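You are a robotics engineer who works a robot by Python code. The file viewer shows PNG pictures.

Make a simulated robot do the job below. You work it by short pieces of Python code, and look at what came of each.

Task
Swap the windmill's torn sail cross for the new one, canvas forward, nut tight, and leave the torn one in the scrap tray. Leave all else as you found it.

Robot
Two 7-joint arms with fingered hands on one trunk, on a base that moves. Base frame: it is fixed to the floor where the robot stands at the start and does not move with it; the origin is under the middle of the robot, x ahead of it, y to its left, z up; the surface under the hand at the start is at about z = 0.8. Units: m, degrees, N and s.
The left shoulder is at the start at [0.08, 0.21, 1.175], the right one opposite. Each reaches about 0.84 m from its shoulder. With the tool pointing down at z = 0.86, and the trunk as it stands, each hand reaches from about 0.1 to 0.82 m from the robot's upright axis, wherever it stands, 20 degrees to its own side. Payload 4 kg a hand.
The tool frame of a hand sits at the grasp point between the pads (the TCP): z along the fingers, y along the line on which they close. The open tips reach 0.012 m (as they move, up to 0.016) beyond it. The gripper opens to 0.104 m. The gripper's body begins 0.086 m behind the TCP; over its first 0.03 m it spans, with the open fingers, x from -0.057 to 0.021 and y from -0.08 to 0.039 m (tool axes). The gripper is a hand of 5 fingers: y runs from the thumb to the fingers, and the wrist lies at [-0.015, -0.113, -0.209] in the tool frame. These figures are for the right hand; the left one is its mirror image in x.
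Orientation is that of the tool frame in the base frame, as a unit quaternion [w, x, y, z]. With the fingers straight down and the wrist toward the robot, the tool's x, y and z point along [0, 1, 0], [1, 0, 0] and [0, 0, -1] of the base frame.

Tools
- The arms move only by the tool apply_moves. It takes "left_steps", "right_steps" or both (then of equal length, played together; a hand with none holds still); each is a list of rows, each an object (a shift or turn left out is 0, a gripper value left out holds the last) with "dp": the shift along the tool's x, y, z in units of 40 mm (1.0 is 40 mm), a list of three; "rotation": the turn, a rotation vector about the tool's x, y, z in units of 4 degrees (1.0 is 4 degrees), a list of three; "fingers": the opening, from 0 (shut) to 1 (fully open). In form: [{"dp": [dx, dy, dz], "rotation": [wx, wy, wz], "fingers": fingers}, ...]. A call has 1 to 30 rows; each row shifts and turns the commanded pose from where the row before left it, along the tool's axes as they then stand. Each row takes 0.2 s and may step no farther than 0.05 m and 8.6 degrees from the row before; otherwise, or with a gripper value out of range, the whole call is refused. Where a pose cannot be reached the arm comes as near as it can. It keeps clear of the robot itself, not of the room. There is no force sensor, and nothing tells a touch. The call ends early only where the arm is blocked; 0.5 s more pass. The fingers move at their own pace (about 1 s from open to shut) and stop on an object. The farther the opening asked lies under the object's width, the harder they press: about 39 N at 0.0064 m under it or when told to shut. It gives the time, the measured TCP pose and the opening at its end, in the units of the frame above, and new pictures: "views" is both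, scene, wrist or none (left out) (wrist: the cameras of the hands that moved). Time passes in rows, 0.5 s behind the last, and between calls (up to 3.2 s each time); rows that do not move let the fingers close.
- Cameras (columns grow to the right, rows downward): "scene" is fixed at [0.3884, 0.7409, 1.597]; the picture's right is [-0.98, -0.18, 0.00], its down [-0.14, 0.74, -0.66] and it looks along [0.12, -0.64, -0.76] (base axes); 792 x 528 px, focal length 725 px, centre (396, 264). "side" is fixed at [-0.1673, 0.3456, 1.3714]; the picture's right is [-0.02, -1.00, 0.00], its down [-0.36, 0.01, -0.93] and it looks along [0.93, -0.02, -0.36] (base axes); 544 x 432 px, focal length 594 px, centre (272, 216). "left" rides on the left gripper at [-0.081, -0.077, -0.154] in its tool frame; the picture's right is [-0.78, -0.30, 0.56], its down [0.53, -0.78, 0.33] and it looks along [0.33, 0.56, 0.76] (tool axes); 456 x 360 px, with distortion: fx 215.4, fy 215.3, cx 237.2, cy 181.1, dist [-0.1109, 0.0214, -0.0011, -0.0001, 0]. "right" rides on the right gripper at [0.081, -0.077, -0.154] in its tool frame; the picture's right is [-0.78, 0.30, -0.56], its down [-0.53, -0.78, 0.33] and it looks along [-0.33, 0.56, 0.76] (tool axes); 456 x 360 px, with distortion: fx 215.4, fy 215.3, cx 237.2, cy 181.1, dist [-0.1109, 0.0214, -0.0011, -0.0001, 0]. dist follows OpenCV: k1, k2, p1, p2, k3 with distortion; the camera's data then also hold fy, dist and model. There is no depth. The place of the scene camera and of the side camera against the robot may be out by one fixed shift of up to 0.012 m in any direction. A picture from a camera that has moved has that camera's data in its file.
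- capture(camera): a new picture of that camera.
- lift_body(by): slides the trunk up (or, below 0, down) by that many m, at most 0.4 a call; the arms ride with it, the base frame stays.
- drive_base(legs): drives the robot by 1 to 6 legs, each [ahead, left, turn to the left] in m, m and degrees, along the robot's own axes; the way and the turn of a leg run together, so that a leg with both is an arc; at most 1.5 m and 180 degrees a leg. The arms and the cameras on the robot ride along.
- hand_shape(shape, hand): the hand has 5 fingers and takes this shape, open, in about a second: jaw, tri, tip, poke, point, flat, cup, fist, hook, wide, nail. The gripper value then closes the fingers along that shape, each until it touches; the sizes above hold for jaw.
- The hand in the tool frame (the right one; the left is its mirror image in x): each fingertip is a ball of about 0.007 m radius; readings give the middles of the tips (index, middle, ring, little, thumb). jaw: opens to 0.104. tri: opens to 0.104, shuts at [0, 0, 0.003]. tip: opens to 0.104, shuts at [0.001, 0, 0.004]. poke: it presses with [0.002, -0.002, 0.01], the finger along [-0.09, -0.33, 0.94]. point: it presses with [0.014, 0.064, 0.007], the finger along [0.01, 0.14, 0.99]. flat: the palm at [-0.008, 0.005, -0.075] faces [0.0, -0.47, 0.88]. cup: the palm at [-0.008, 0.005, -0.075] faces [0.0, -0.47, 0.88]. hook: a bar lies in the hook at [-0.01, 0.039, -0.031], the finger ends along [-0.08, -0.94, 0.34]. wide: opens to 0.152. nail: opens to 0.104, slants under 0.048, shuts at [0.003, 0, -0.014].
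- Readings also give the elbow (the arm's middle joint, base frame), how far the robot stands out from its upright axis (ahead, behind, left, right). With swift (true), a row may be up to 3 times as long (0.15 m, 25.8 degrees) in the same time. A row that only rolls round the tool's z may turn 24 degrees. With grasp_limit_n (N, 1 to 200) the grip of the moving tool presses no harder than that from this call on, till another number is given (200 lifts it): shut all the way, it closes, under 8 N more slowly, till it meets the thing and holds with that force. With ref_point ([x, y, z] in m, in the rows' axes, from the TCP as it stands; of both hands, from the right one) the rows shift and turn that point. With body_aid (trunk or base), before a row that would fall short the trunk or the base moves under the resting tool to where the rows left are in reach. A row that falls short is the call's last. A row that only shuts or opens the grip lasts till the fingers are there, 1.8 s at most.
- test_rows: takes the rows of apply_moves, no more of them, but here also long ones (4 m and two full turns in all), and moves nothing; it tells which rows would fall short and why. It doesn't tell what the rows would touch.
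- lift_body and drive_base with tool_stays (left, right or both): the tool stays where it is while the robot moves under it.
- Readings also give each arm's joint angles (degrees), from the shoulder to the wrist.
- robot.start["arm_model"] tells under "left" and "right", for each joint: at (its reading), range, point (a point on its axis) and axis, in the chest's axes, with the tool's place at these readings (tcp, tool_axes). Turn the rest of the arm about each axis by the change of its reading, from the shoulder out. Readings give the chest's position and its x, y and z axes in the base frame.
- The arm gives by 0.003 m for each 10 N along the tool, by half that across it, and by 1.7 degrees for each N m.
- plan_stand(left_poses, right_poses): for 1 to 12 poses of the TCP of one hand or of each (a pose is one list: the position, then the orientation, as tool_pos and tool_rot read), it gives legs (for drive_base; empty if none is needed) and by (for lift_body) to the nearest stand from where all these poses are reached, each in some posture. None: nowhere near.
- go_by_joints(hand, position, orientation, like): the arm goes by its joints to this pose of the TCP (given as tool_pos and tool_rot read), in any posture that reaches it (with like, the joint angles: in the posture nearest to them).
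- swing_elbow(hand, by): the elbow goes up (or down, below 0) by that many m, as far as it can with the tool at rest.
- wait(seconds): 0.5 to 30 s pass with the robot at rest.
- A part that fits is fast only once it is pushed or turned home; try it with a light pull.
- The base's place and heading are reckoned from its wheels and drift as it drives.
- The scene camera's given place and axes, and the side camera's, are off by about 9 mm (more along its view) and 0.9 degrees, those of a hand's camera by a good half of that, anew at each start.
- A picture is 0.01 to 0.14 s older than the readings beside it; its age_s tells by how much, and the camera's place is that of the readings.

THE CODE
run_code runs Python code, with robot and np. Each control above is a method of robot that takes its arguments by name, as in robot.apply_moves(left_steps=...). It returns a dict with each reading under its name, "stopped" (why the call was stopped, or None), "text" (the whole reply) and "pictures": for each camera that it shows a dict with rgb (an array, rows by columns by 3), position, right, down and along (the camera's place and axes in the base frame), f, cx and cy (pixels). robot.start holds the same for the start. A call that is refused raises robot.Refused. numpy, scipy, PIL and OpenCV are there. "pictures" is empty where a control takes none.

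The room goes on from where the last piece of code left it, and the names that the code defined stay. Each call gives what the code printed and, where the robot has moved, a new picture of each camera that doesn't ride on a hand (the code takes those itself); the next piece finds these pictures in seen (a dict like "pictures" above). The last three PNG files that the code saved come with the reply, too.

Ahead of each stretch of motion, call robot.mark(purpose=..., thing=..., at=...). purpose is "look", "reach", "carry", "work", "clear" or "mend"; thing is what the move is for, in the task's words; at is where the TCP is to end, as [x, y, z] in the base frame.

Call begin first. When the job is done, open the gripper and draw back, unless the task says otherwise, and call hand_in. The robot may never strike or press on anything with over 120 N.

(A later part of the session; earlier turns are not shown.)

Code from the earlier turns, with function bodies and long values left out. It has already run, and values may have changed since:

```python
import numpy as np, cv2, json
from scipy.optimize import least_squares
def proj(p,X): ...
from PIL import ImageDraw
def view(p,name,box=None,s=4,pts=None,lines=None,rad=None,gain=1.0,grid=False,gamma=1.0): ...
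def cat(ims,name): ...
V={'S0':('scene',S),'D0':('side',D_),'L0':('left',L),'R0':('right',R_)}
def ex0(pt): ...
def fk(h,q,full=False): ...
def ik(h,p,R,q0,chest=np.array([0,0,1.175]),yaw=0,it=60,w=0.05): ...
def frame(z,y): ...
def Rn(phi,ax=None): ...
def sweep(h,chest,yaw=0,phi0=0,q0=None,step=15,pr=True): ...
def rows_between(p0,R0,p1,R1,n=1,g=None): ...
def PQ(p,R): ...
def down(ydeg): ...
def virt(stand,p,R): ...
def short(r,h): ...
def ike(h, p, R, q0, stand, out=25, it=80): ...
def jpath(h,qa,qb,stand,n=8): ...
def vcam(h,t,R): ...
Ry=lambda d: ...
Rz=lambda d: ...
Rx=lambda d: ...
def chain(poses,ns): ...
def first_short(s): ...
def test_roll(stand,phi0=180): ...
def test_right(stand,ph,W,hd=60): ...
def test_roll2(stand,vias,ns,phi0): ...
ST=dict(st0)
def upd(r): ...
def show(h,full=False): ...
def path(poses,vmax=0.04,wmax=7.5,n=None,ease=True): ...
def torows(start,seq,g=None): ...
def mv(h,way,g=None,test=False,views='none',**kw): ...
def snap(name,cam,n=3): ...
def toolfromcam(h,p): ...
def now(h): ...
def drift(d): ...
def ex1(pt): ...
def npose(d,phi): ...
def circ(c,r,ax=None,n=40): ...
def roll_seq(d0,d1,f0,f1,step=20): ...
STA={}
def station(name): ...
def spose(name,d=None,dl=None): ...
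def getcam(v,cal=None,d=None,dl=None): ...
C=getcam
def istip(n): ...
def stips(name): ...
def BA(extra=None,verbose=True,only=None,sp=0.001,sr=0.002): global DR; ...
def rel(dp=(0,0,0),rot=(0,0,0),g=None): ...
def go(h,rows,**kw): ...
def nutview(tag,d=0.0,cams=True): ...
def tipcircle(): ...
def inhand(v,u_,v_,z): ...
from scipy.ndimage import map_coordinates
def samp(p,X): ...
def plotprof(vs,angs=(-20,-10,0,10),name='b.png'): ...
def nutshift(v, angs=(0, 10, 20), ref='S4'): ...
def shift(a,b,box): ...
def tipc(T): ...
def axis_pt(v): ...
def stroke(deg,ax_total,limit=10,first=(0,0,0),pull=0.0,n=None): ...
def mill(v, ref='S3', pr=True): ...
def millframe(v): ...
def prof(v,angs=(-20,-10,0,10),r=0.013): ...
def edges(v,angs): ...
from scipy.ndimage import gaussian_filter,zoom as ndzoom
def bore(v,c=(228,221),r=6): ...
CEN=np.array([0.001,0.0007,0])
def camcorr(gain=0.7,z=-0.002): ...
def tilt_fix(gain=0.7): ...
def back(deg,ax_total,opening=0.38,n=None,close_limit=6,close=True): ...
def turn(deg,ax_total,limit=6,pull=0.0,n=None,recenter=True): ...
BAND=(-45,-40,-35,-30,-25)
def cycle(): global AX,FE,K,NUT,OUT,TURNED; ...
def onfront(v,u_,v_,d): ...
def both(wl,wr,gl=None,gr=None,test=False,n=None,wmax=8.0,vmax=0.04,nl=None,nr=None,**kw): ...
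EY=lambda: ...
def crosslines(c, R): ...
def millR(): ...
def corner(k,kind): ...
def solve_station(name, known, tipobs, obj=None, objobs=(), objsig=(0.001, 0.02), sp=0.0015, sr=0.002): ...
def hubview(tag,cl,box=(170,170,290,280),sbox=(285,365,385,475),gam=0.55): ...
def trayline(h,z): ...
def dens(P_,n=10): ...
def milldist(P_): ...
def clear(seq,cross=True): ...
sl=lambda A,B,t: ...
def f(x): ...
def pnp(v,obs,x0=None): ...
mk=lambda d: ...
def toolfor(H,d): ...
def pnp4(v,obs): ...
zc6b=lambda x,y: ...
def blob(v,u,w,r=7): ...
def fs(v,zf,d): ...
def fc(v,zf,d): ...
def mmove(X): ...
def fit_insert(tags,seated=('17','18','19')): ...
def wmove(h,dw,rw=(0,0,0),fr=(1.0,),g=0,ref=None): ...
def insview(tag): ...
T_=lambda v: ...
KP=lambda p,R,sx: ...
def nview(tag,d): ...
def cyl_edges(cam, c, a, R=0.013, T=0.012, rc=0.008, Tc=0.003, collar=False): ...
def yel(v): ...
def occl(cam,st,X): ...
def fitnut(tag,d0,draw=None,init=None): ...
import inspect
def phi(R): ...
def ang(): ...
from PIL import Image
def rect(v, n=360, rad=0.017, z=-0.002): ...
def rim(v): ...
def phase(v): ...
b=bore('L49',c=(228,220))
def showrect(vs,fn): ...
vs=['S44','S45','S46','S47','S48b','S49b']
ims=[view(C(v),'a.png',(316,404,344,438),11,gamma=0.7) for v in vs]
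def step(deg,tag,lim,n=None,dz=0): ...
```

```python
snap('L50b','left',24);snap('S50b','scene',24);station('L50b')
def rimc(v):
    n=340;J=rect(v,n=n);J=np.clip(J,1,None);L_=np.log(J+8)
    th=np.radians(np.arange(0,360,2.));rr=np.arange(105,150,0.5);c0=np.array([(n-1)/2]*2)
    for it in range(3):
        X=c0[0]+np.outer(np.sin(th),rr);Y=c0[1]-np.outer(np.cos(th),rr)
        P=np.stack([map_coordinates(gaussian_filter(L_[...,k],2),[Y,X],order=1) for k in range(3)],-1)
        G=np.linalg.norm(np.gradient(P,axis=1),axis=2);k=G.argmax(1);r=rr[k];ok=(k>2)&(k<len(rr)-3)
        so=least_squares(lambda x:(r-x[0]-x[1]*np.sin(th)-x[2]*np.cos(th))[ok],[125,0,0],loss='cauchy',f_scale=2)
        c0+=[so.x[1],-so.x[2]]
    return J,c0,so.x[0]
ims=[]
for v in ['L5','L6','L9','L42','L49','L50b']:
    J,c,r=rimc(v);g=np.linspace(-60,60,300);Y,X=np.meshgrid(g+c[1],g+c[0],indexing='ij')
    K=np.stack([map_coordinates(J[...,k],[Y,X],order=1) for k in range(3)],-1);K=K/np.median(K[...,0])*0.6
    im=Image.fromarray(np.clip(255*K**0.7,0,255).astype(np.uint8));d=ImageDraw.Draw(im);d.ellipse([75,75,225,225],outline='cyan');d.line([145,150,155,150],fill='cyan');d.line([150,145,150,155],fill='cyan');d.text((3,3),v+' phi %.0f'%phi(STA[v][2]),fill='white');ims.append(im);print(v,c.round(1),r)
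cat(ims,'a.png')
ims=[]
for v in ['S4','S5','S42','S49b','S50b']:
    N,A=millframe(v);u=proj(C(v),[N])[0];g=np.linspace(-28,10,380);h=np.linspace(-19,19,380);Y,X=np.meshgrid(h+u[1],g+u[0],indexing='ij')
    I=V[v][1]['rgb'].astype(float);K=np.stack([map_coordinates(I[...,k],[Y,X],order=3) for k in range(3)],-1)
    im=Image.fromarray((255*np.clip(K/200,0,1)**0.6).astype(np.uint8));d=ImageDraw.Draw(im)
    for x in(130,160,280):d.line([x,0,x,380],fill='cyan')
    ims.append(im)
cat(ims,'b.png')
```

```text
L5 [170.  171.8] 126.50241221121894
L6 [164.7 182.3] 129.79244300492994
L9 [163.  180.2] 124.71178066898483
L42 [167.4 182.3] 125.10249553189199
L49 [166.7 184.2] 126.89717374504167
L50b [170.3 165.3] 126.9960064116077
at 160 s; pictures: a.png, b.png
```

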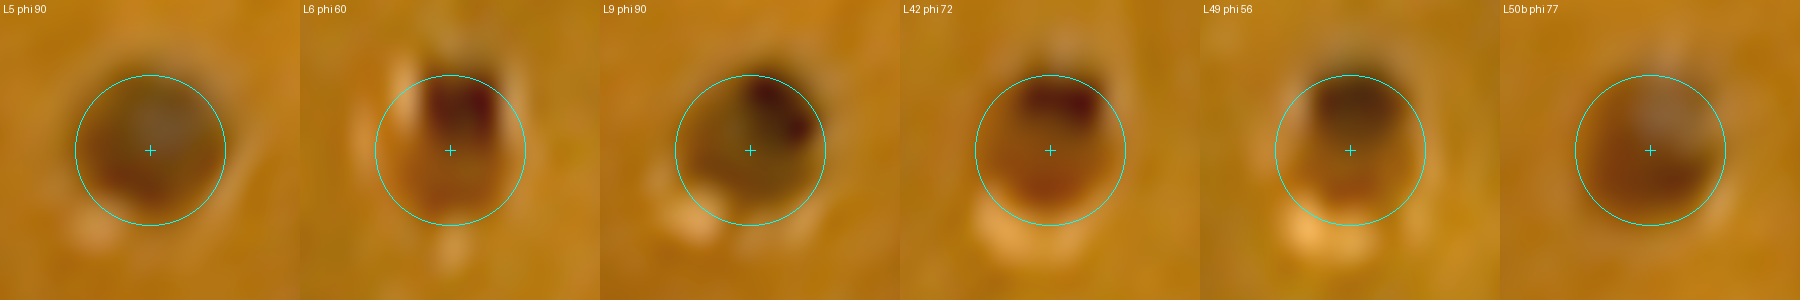

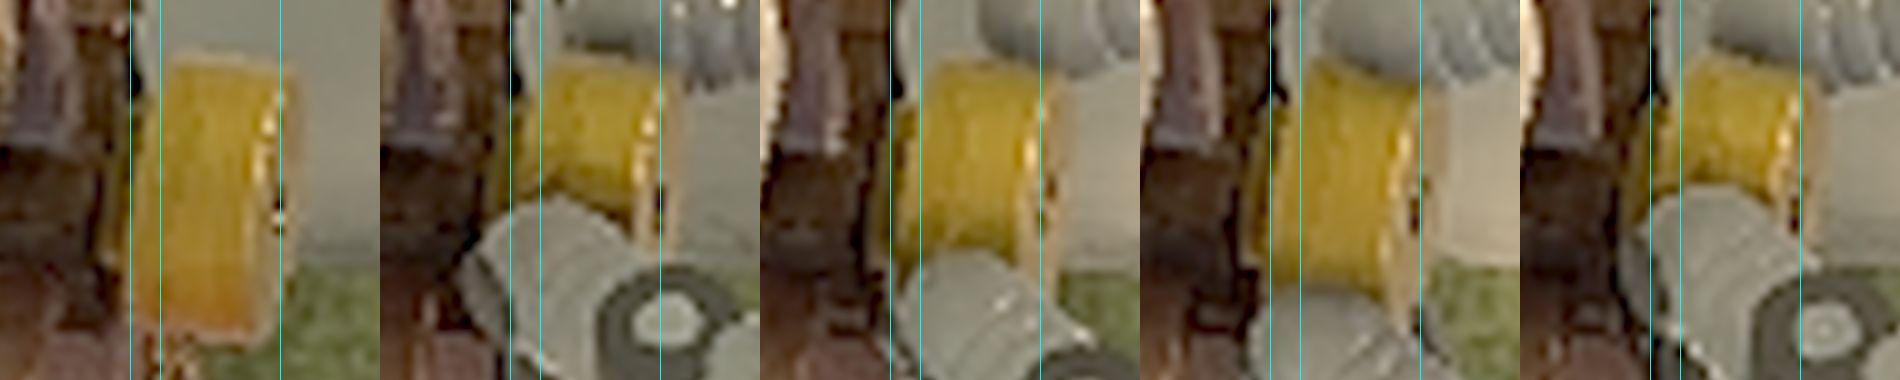

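```python
AX=np.array([0.9997,0.026,0.0]);AX/=np.linalg.norm(AX)
rows=[rel(g=0.36),rel((0,0,-0.0005),rot=tilt_fix(),g=0.36)]+[rel((0,0,0),rot=(0,0,-95/5),g=0.36)]*5
print(short(robot.test_rows(left_steps=rows),'left'))
go('left',rows,ref_point=list(CEN))
nview('51',0.0);snap('L51b','left',16);station('L51b')
b=bore('L51',c=(229,220));print('phi',phi(STA['L51'][2]).round(1),inhand('L51',*b,-0.002),phase('L51'),phase('L51b'))
showrect(['L5','L45','L50b','L51b'],'b.png')
for v in ['L4','L12','L13','L14','L34','L35','L36','L37','L38','L39','L40','L41','L42','L43']:
    try: p_=phase(v);print(v,p_,'hand',round((p_[1]-phi(STA[v][2]))%30,1))
    except Exception as e: print(v,e)
```

```text
None
left t 163.1 [0.5214 0.4286 0.9766] z [0.9997 0.0227 0.0027] y [ 0.0095 -0.3043 -0.9525] w 0.0383 q [6.3, 78.5, -99.0, 100.7, 22.6, -63.2, -79.3] elbow [0.2429, 0.7362, 1.1187] stopped None
mill at nut: dx,dy mm [-1.81  1.62] yaw -0.72 n 6 rms [0.09]
phi -17.7 [ 0.0011 -0.0006 -0.002 ] (1.01, 0.6) (0.91, 0.3)
L4 (0.67, 5.0) hand 4.9
L12 (0.6, 4.9) hand 22.8
L13 (0.99, 6.7) hand 19.8
L14 (1.48, 19.2) hand 1.7
L34 (1.02, 2.4) hand 14.2
L35 (0.94, 2.0) hand 13.8
L36 (1.13, 29.6) hand 11.4
L37 (1.33, 4.7) hand 16.4
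L38 (0.81, 25.0) hand 12.6
L39 (1.17, 27.2) hand 8.9
L40 (1.63, 10.7) hand 28.5
L41 (1.74, 10.4) hand 22.4
L42 (1.31, 2.6) hand 20.5
L43 (1.3, 1.7) hand 13.7
at 163 s; pictures: scene, side, a.png, b.png
```

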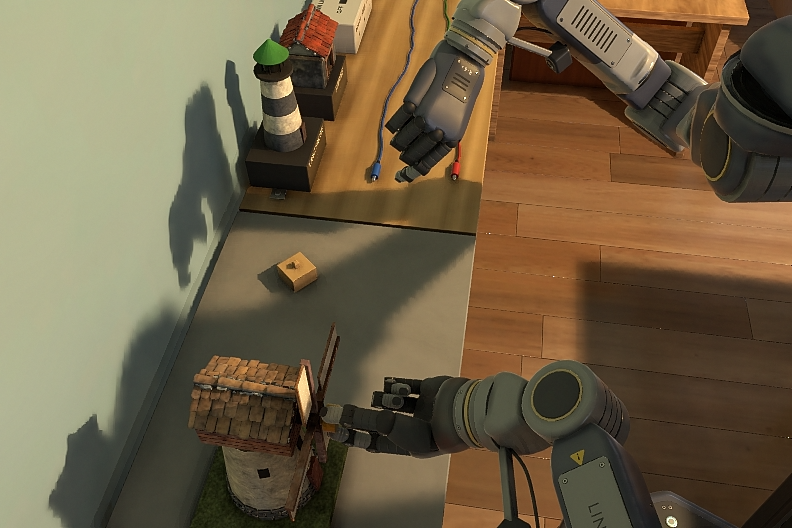

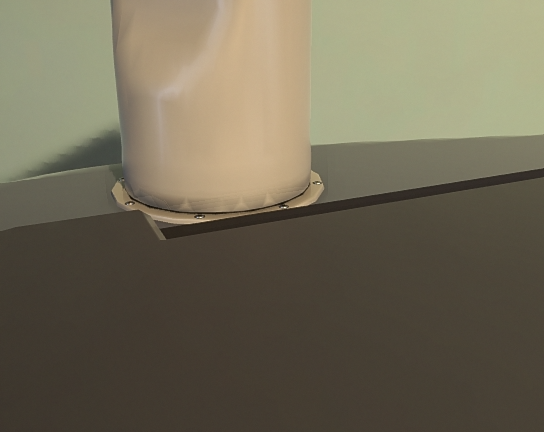

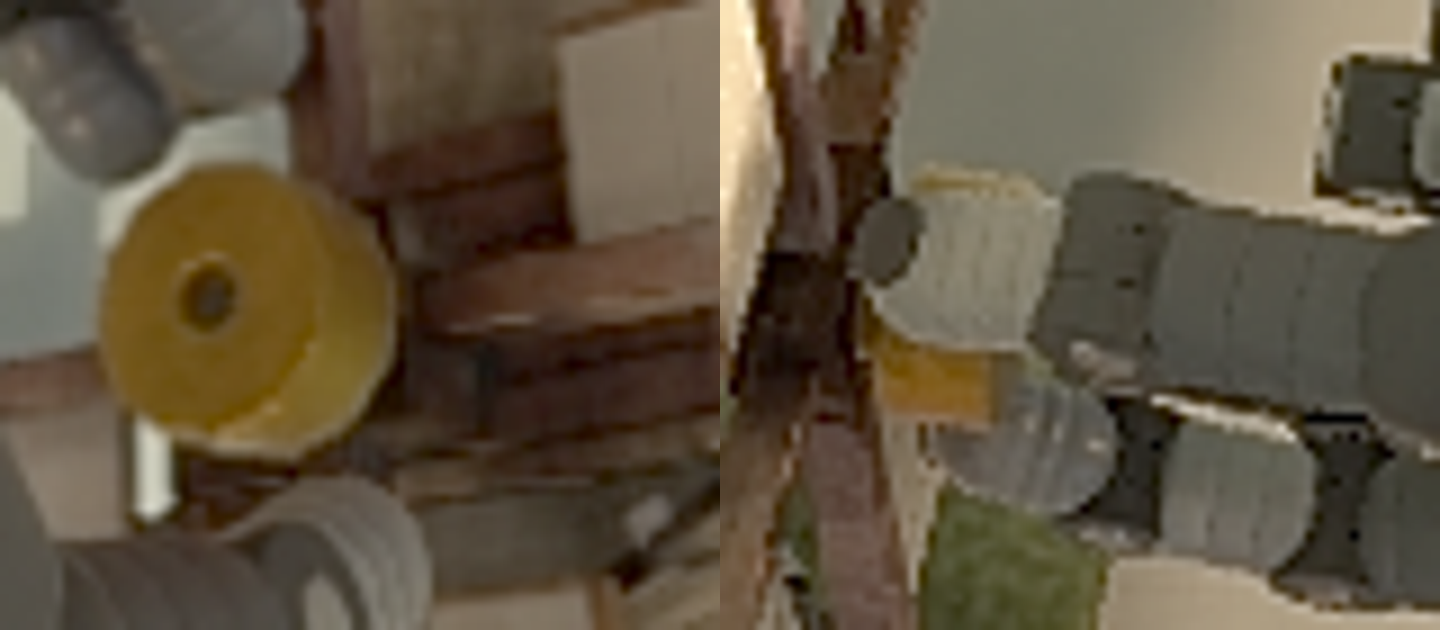

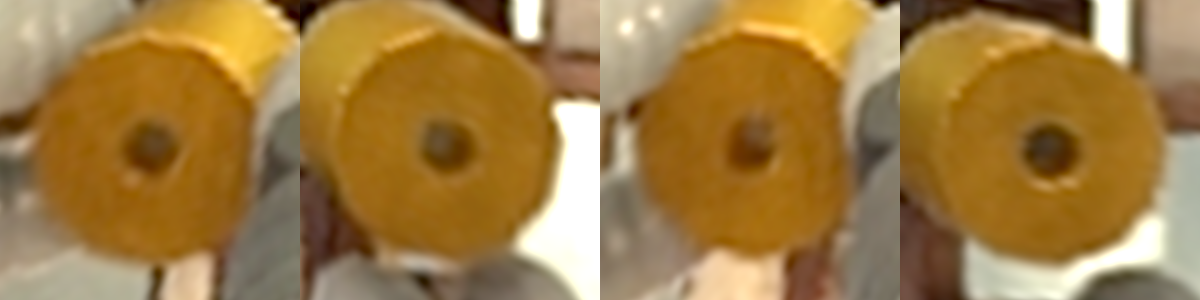

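```python
go('left',[rel((0,-0.001,0),g=0.3),rel(g=0.0)],grasp_limit_n=20)
snap('L52','left',8);station('L52');print('gripped',phase('L52'),ang())
step(15,'53',20)
step(15,'54',20)
step(15,'55',20)
showrect(['L52','L53','L54','L55'],'b.png')
```

```text
left t 164.4 [0.5215 0.4288 0.9762] z [0.9997 0.0228 0.0014] y [ 0.0083 -0.304  -0.9526] w 0.0235 q [6.4, 78.5, -99.0, 100.7, 22.7, -63.2, -79.3] elbow [0.2429, 0.7362, 1.1187] stopped None
gripped (0.51, 26.0) (array([ 3.5, -1. , 20.7]), array([ 127.1,   74. , -100.3]))
left t 166.1 [0.5225 0.4284 0.9763] z [0.9997 0.0257 0.0027] y [ 0.004  -0.0529 -0.9986] w 0.0191 q [-0.7, 84.1, -102.1, 97.6, 27.6, -72.4, -85.1] elbow [0.2634, 0.7074, 1.1461] stopped None
mill at nut: dx,dy mm [-1.81  1.64] yaw -0.73 n 6 rms [0.09]
phi -3.0 nut in hand [ 0.0015 -0.0003 -0.002 ] phase (0.55, 25.4) tips (array([ 1.5,  1.1, 17.9]), array([ 126.3,   59.5, -105.6])) [-0.0091  0.0155  0.0041  0.0106  0.0165  0.0044 -0.0033 -0.0162  0.0022]
left t 167.3 [0.5209 0.4282 0.9775] z [0.9996 0.0288 0.0045] y [-0.0016  0.2056 -0.9786] w 0.0189 q [-7.5, 87.1, -105.5, 93.8, 30.8, -81.3, -91.9] elbow [0.28, 0.6725, 1.1612] stopped None
mill at nut: dx,dy mm [-1.83  1.64] yaw -0.75 n 6 rms [0.08]
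phi 11.9 nut in hand [ 0.0017 -0.0005 -0.002 ] phase (1.06, 28.1) tips (array([ 1.8,  1.2, 17.1]), array([ 127. ,   59. , -112.3])) [-0.0085  0.0149  0.0037  0.0106  0.0159  0.0043 -0.0047 -0.0146  0.0025]
left t 168.3 [0.5227 0.427  0.9793] z [0.9996 0.0255 0.0096] y [-0.003   0.4515 -0.8923] w 0.018 q [-13.8, 88.9, -109.7, 89.4, 32.7, -88.6, -99.5] elbow [0.2869, 0.6426, 1.174] stopped None
Traceback (most recent call last):
  File "code98", line 7, in step
    nview(tag,0.0);v='L'+tag
    ~~~~~^^^^^^^^^
  File "code75", line 16, in nview
    snap('L'+tag,'left',8);snap('S'+tag,'scene',8);station('L'+tag);mill('S'+tag)
                                                                    ~~~~^^^^^^^^^
  File "code43", line 6, in mill
    s,cc=shift(ref,v,box);u=np.array([(box[0]+box[2])/2,(box[1]+box[3])/2])
         ~~~~~^^^^^^^^^^^
  File "code39", line 12, in shift
    cc,M=cv2.findTransformECC(A[y0:y1,x0:x1].copy(),B,M,cv2.MOTION_TRANSLATION,(3,100,1e-5),None,1)
         ~~~~~~~~~~~~~~~~~~~~^^^^^^^^^^^^^^^^^^^^^^^^^^^^^^^^^^^^^^^^^^^^^^^^^^^^^^^^^^^^^^^^^^^^^^
cv2.error: OpenCV(4.12.0) /io/opencv/modules/video/src/ecc.cpp:589: error: (-7:Iterations do not converge) The algorithm stopped before its convergence. The correlation is going to be minimized. Images may be uncorrelated or non-overlapped in function 'findTransformECC'
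at 169 s; pictures: scene, side, a.png
```

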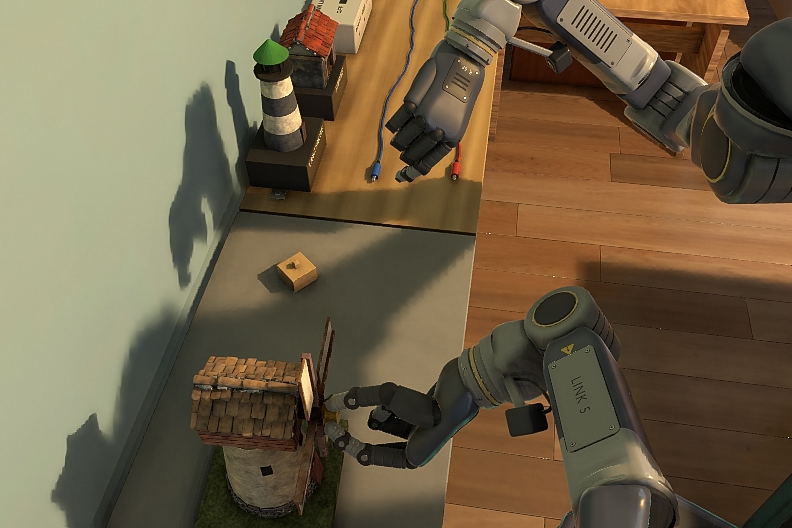

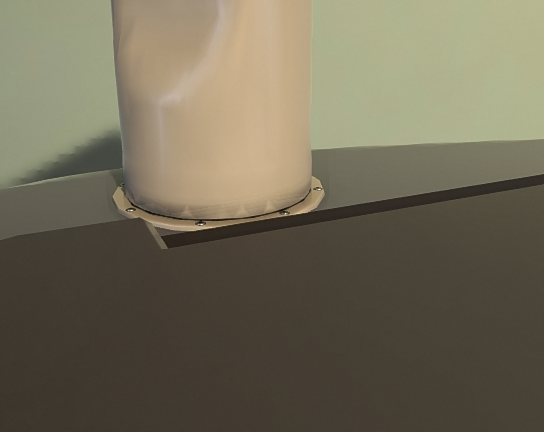

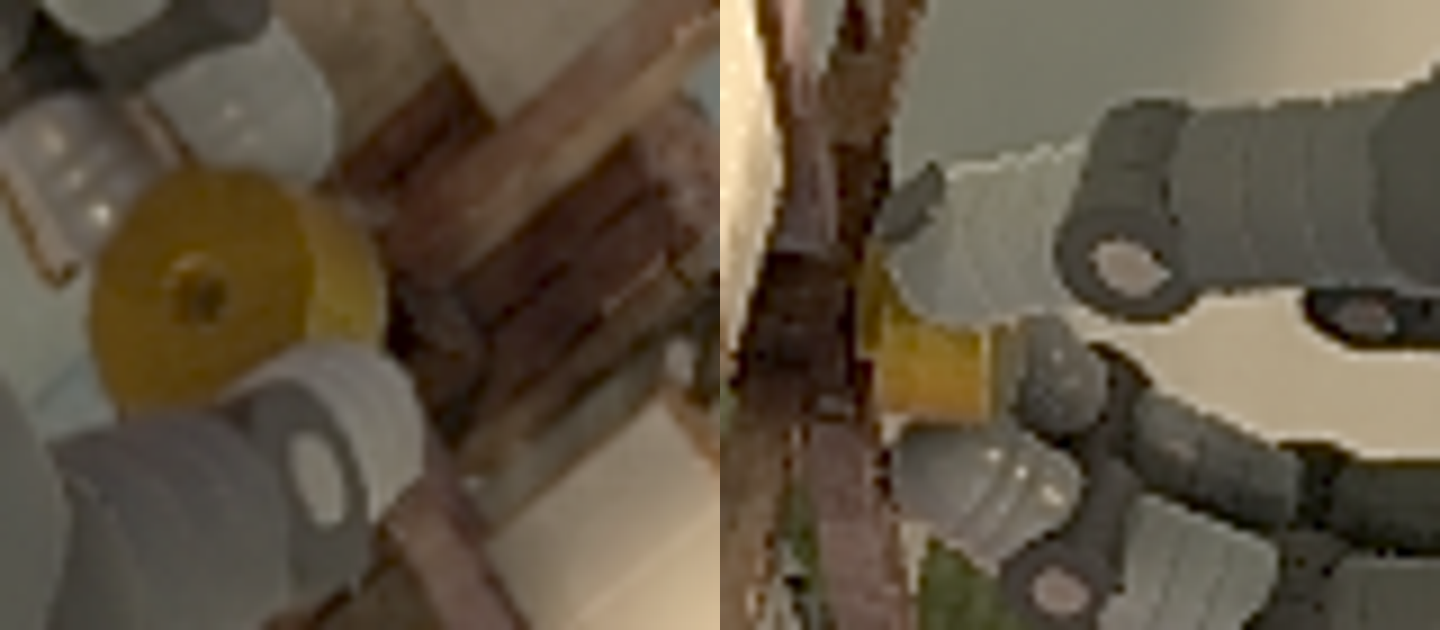

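```python
a=view(C('S54'),'a.png',(170,300,400,528),3,gamma=0.7);b=view(C('S55'),'a.png',(170,300,400,528),3,gamma=0.7);cat([a,b],'a.png')
b_=bore('L55',c=(228,220));print('phi',phi(STA['L55'][2]).round(1),inhand('L55',*b_,-0.002),phase('L55'),ang(),np.array(ST['left_fingertips'])[[0,1,4]].round(4).ravel())
showrect(['L52','L53','L54','L55'],'b.png')
view(C('L55'),'c.png',(140,100,380,340),4)
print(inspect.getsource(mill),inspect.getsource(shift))
A=V['S54'][1]['rgb'].mean(2).astype(np.float32);B=V['S55'][1]['rgb'].mean(2).astype(np.float32)
for nm,box in dict(roofrear=(195,375,225,430),rooffront=(265,365,295,420),window=(250,458,280,485),base=(235,500,290,520),grassL=(195,480,225,520),grassR=(322,455,350,520)).items():
    x0,y0,x1,y1=box;m=7;res=cv2.matchTemplate(B[y0-m:y1+m,x0-m:x1+m],A[y0:y1,x0:x1],cv2.TM_CCOEFF_NORMED);j,i=np.unravel_index(res.argmax(),res.shape);print(nm,i-m,j-m,res.max().round(2))
```

```text
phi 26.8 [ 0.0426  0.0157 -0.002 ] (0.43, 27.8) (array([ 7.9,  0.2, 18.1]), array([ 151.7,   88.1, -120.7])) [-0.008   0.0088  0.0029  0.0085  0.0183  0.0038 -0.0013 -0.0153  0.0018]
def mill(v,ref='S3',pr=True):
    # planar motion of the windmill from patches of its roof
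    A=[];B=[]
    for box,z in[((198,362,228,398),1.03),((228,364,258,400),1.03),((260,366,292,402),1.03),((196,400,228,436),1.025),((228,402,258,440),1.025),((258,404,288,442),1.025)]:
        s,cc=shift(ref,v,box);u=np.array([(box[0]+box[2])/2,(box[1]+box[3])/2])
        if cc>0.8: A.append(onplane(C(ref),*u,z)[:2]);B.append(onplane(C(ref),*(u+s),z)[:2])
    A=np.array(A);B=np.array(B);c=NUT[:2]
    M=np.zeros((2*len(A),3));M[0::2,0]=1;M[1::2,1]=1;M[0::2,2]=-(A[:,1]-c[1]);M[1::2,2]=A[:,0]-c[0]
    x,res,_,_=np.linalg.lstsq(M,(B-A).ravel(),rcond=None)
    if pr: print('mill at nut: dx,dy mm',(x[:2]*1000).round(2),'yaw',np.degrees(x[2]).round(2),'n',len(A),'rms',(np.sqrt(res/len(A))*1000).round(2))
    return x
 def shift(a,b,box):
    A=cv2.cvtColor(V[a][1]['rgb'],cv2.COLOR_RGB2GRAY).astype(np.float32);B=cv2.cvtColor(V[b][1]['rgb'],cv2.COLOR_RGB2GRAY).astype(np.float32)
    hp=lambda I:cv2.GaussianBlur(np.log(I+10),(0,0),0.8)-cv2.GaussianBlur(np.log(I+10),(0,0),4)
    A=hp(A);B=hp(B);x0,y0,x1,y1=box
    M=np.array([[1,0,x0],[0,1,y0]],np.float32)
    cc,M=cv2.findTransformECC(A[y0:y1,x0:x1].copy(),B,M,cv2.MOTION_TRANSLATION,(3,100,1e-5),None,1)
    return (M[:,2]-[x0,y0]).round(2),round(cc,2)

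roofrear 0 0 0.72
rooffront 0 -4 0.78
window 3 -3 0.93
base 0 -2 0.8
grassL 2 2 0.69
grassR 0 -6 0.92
at 169 s; pictures: a.png, b.png, c.png
```

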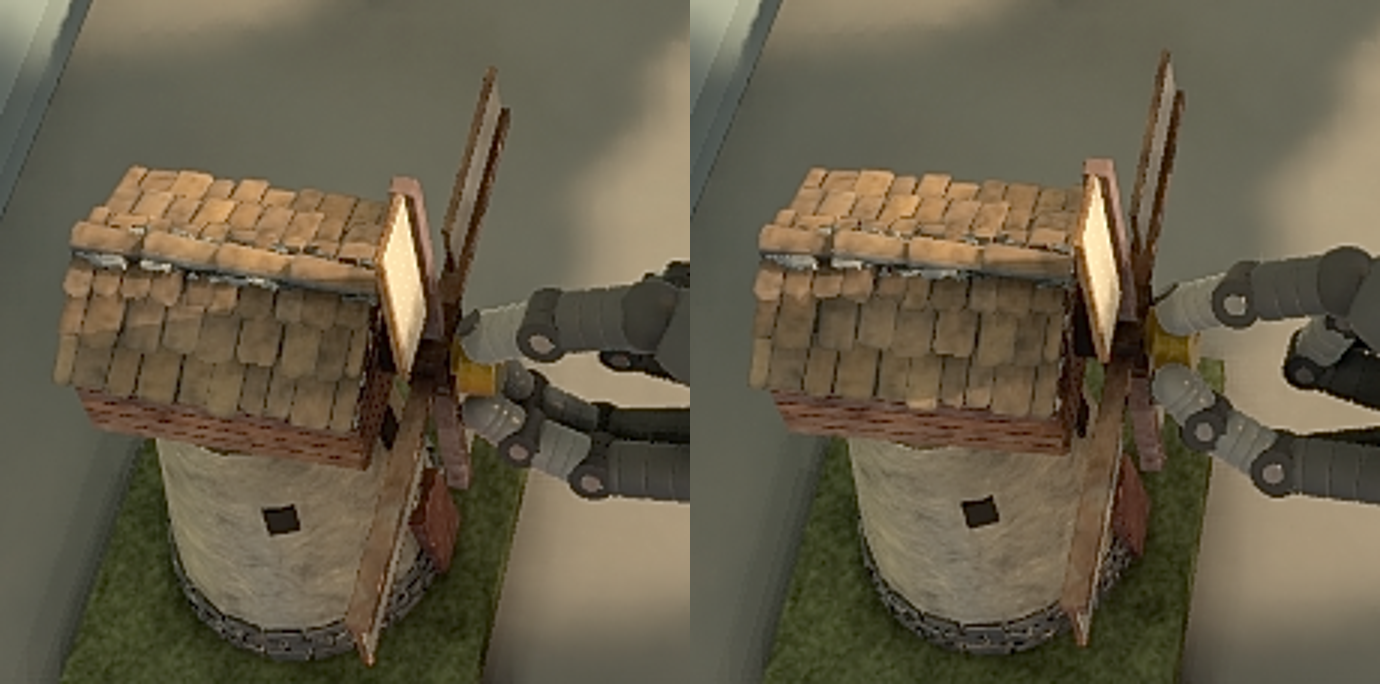

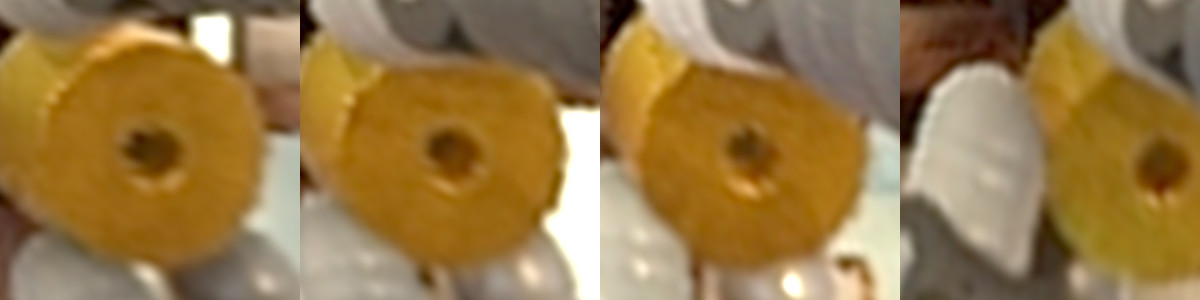

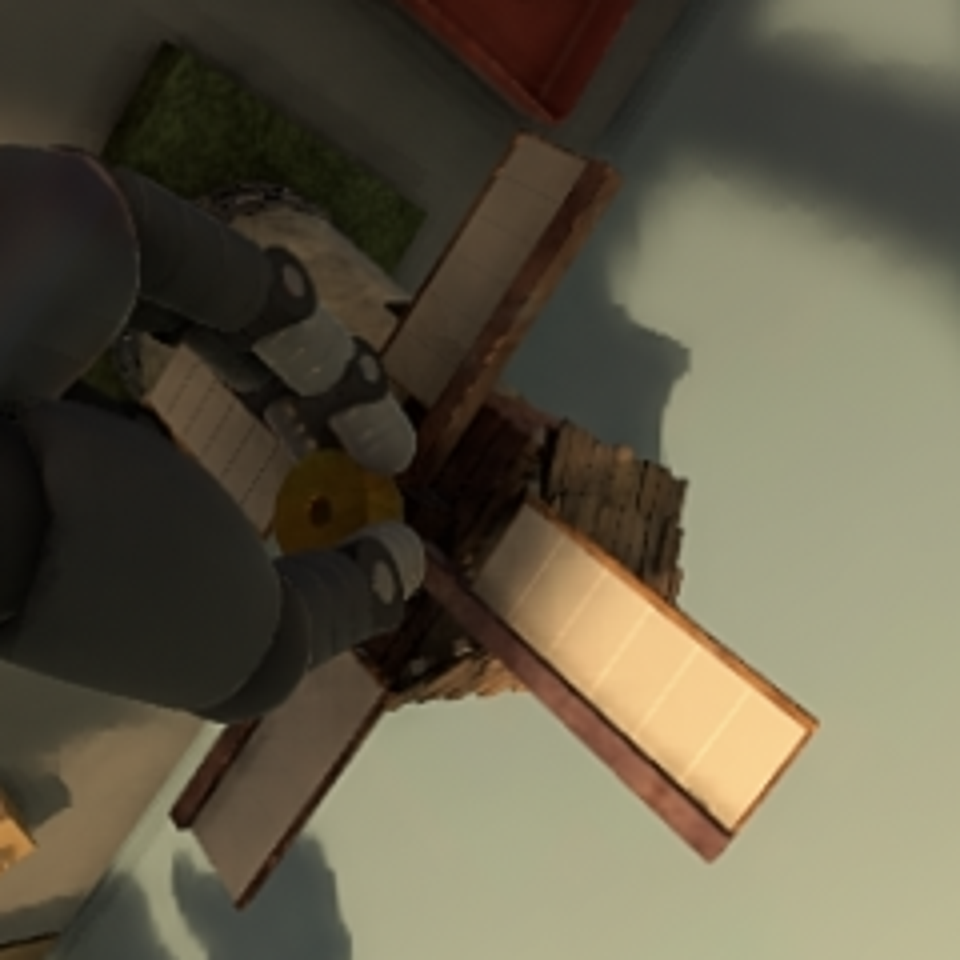

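```python
robot.mark(purpose='clear',thing='nut',at=[0.40,0.424,0.98])
go('left',[rel(g=0.5)])
snap('L56','left',12);snap('S56','scene',16);station('L56')
_bore=bore
view(C('L56'),'a.png',(195,190,275,260),9,gamma=0.55)
print(_bore('L56',c=(220,226),r=5))
```

```text
left t 170.3 [0.5219 0.4259 0.9773] z [0.9997 0.023  0.0063] y [-0.0049  0.4543 -0.8908] w 0.0518 q [-14.1, 88.7, -109.9, 89.3, 32.6, -88.6, -99.4] elbow [0.2897, 0.6394, 1.1714] stopped None
(np.float64(223.08385407180904), np.float64(229.19681474831935))
at 170 s; pictures: scene, side, a.png
```

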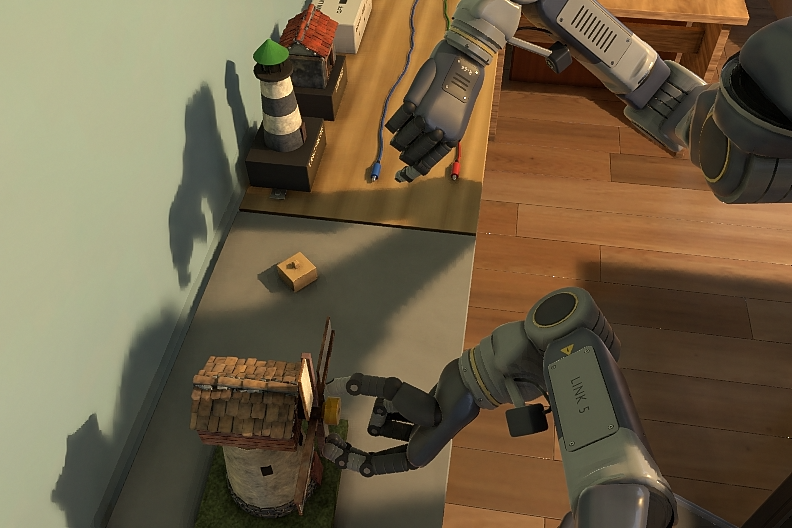

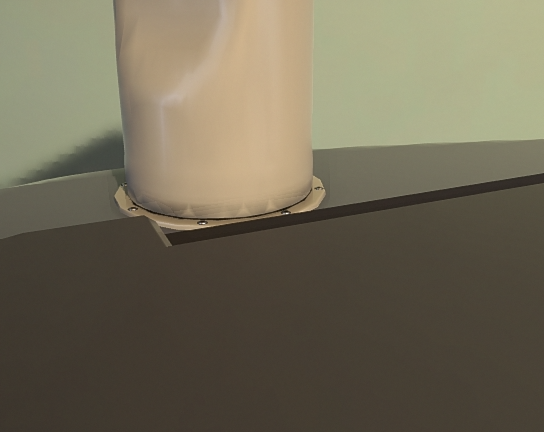

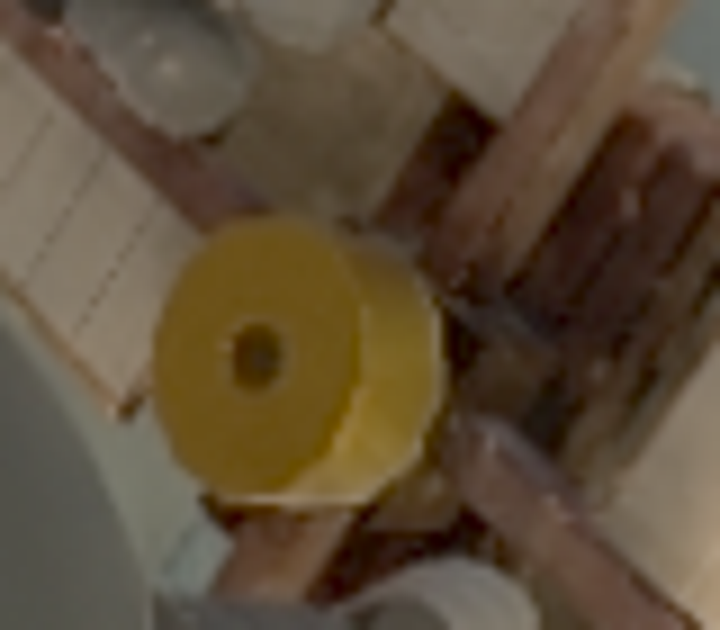

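```python
CENS={'L56':(223,229),'L55':(219,227)}
def bore(v,c=(228,221),r=6):
    return _bore(v,c=CENS.get(v,c),r=r)
for v in ['L5','L6','L7','L8','L54','L55','L56']:
    try: print(v,phase(v),phi(STA[v][2]).round(1))
    except Exception as e: print(v,e)
showrect(['L5','L6','L55','L56'],'b.png')
def shift(a,b,box):
    A=cv2.cvtColor(V[a][1]['rgb'],cv2.COLOR_RGB2GRAY).astype(np.float32);B=cv2.cvtColor(V[b][1]['rgb'],cv2.COLOR_RGB2GRAY).astype(np.float32)
    hp=lambda I:cv2.GaussianBlur(np.log(I+10),(0,0),0.8)-cv2.GaussianBlur(np.log(I+10),(0,0),4)
    A=hp(A);B=hp(B);x0,y0,x1,y1=box;m=8
    res=cv2.matchTemplate(B[y0-m:y1+m,x0-m:x1+m],A[y0:y1,x0:x1],cv2.TM_CCOEFF_NORMED);j,i=np.unravel_index(res.argmax(),res.shape)
    M=np.array([[1,0,x0+i-m],[0,1,y0+j-m]],np.float32)
    cc,M=cv2.findTransformECC(A[y0:y1,x0:x1].copy(),B,M,cv2.MOTION_TRANSLATION,(3,100,1e-5),None,1)
    return (M[:,2]-[x0,y0]).round(2),round(cc,2)
mill('S56')
for angs in [(-40,-30,-20),(-20,-10,0),(0,10,20),(20,30,40)]:
    print(angs,nutshift('S56',angs),np.round(edges('S56',angs),1),np.round(edges('S4',angs),1))
ims=[]
for v in ['S4','S56']:
    N,A=millframe(v);u=proj(C(v),[N])[0];g=np.linspace(-35,10,675);h=np.linspace(-22,22,660);Y,X=np.meshgrid(h+u[1],g+u[0],indexing='ij')
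    I=V[v][1]['rgb'].astype(float);K=np.stack([map_coordinates(I[...,k],[Y,X],order=3) for k in range(3)],-1)
    ims.append(Image.fromarray((255*np.clip(K/200,0,1)**0.6).astype(np.uint8)))
cat(ims,'a.png')
```

```text
L5 (1.82, 29.0) 89.9
L6 (0.62, 26.1) 59.9
L7 (0.54, 13.5) -0.5
L8 (0.43, 22.1) -110.3
L54 (1.06, 28.1) 11.9
L55 (0.48, 9.8) 26.8
L56 (1.5, 4.2) 27.0
mill at nut: dx,dy mm [-0.45 -5.57] yaw 2.85 n 4 rms [0.29]
(-40, -30, -20) 0.65 [-2.8 11.4] [-0.8 11.9]
(-20, -10, 0) 0.36 [-2.  11.3] [-1.3 11.7]
(0, 10, 20) 0.38 [-1.9 11.3] [-1.3 11.5]
(20, 30, 40) 0.2 [-2.  11.1] [-1.3 11.1]
at 170 s; pictures: b.png, a.png
```

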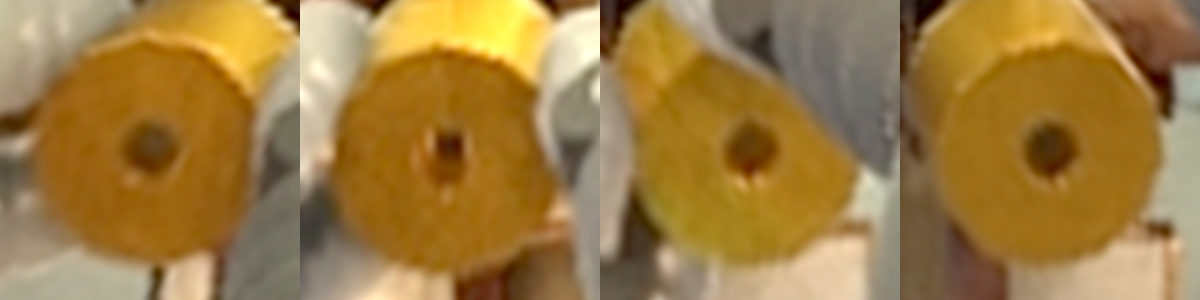

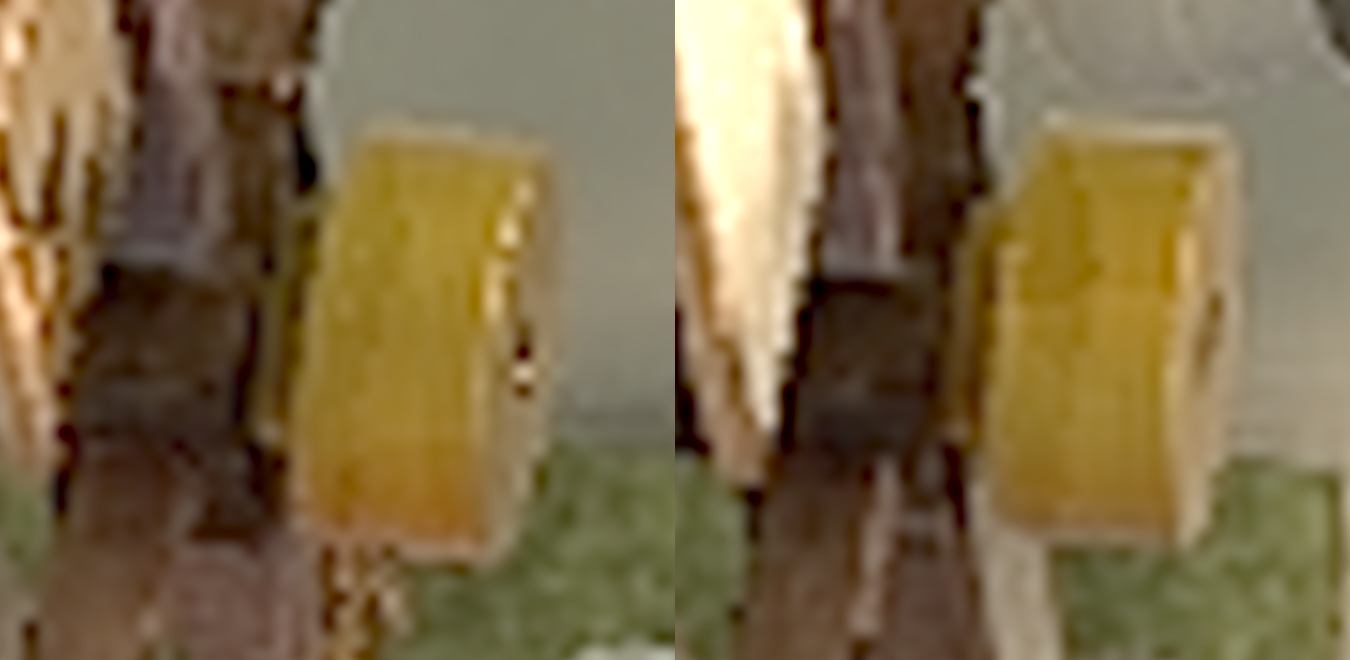

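```python
ds=[0.008,0.018,0.028,0.030,0.024,0.012];gs=[0.5,0.5,0.65,0.85,1.0,1.0]
rowsL=[rel((0,0,-d),g=g) for d,g in zip(ds,gs)]
rowsR=[rel(g=g) for g in gs]
print(short(robot.test_rows(left_steps=rowsL),'left'))
robot.mark(purpose='clear',thing='nut',at=[0.402,0.423,0.977])
r=upd(robot.apply_moves(left_steps=rowsL,right_steps=rowsR));show('left');show('right')
snap('L57','left',8);snap('S57','scene',12);snap('R57','right',6);station('L57');mill('S57')
view(C('L57'),'a.png',(120,20,456,340),3.5,gamma=0.6)
view(C('S57'),'b.png',(170,220,420,528),3.5,gamma=0.7)
view(C('R57'),'c.png',(0,0,456,360),2.5,gamma=0.7)
```

```text
None
left t 172.6 [0.4022 0.4241 0.9766] z [0.9997 0.0228 0.0068] y [-0.0043  0.4537 -0.8912] w 0.0994 q [-17.0, 85.8, -110.6, 109.3, 32.8, -108.4, -86.1] elbow [0.2907, 0.6256, 1.1608] stopped None
right t 172.6 [0.5109 0.1016 1.0303] z [ 0.5778 -0.0056 -0.8161] y [-0.0662  0.9964 -0.0537] w 0.0948 q [101.2, 61.2, -53.7, 107.1, 97.1, -92.0, -84.8] elbow [0.192, -0.0675, 1.0163] stopped None
mill at nut: dx,dy mm [-0.44 -5.56] yaw 2.84 n 4 rms [0.29]
at 190 s; pictures: scene, side, a.png, b.png, c.png
```

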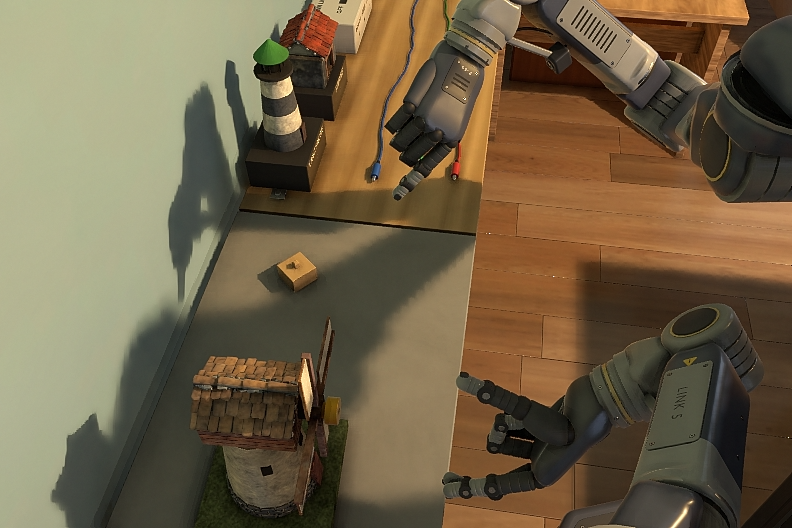

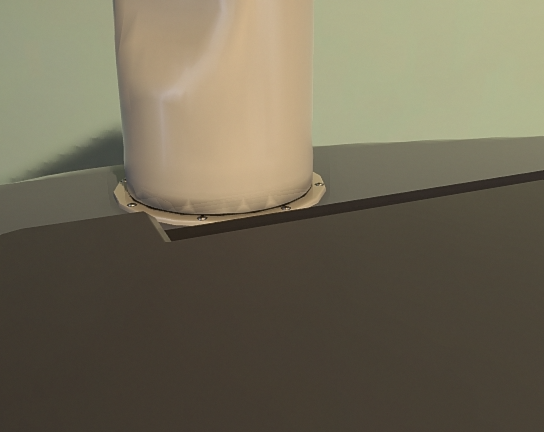

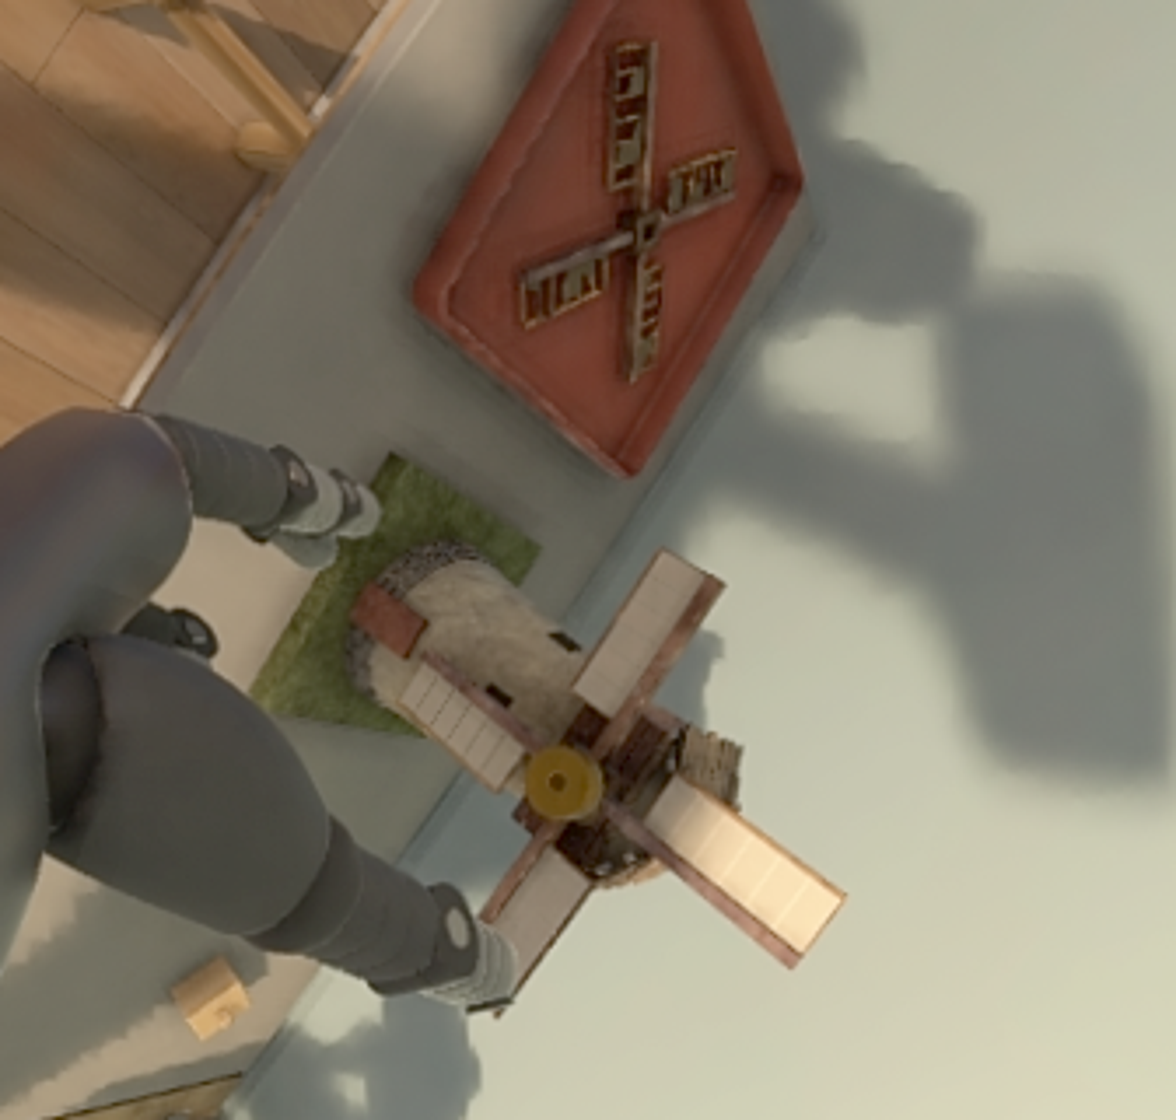

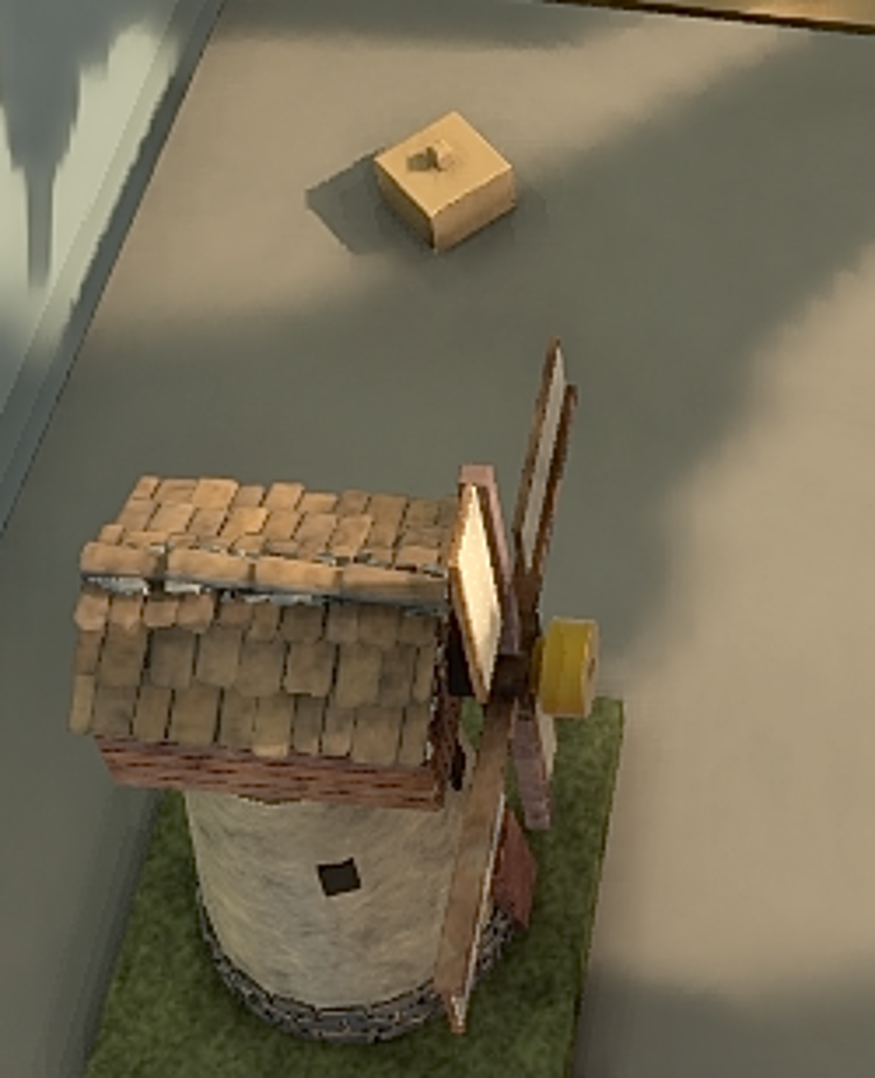

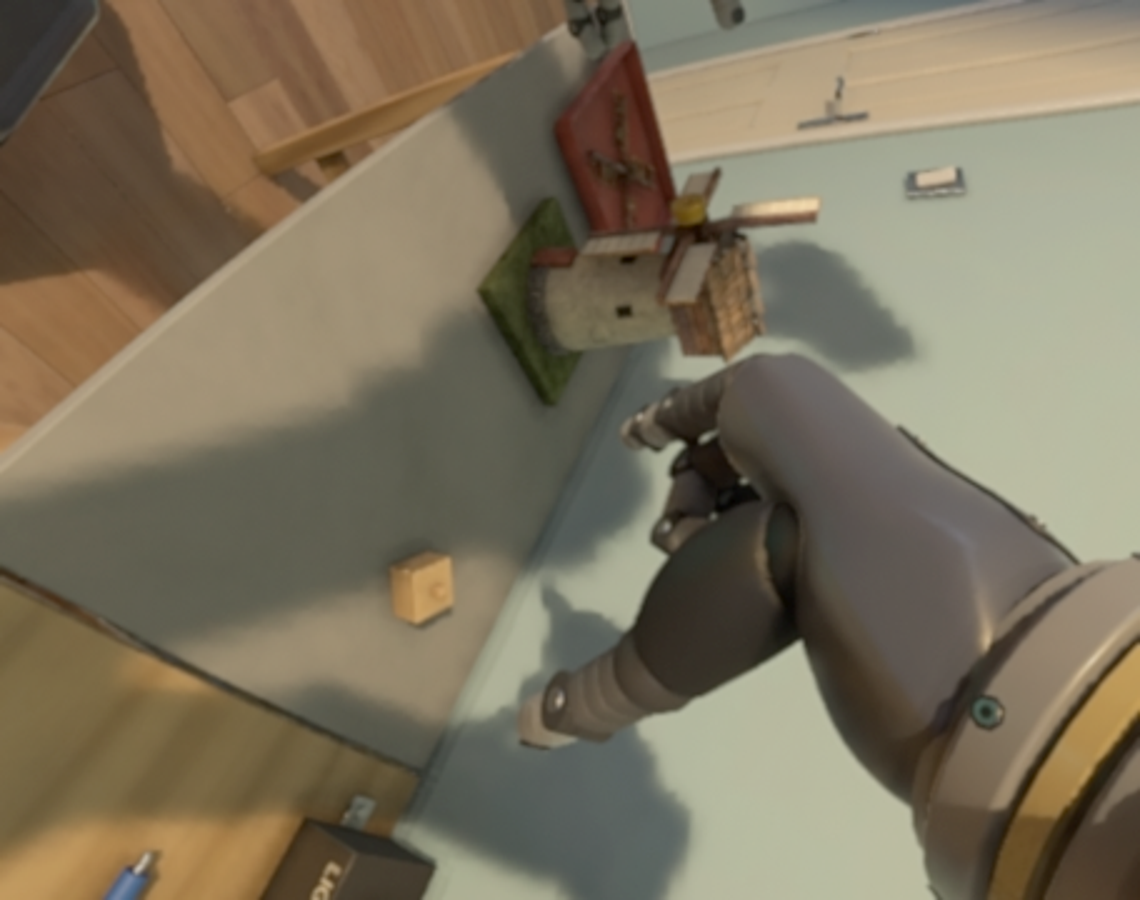

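Request:
hand_in()

```text
Handed in.
```

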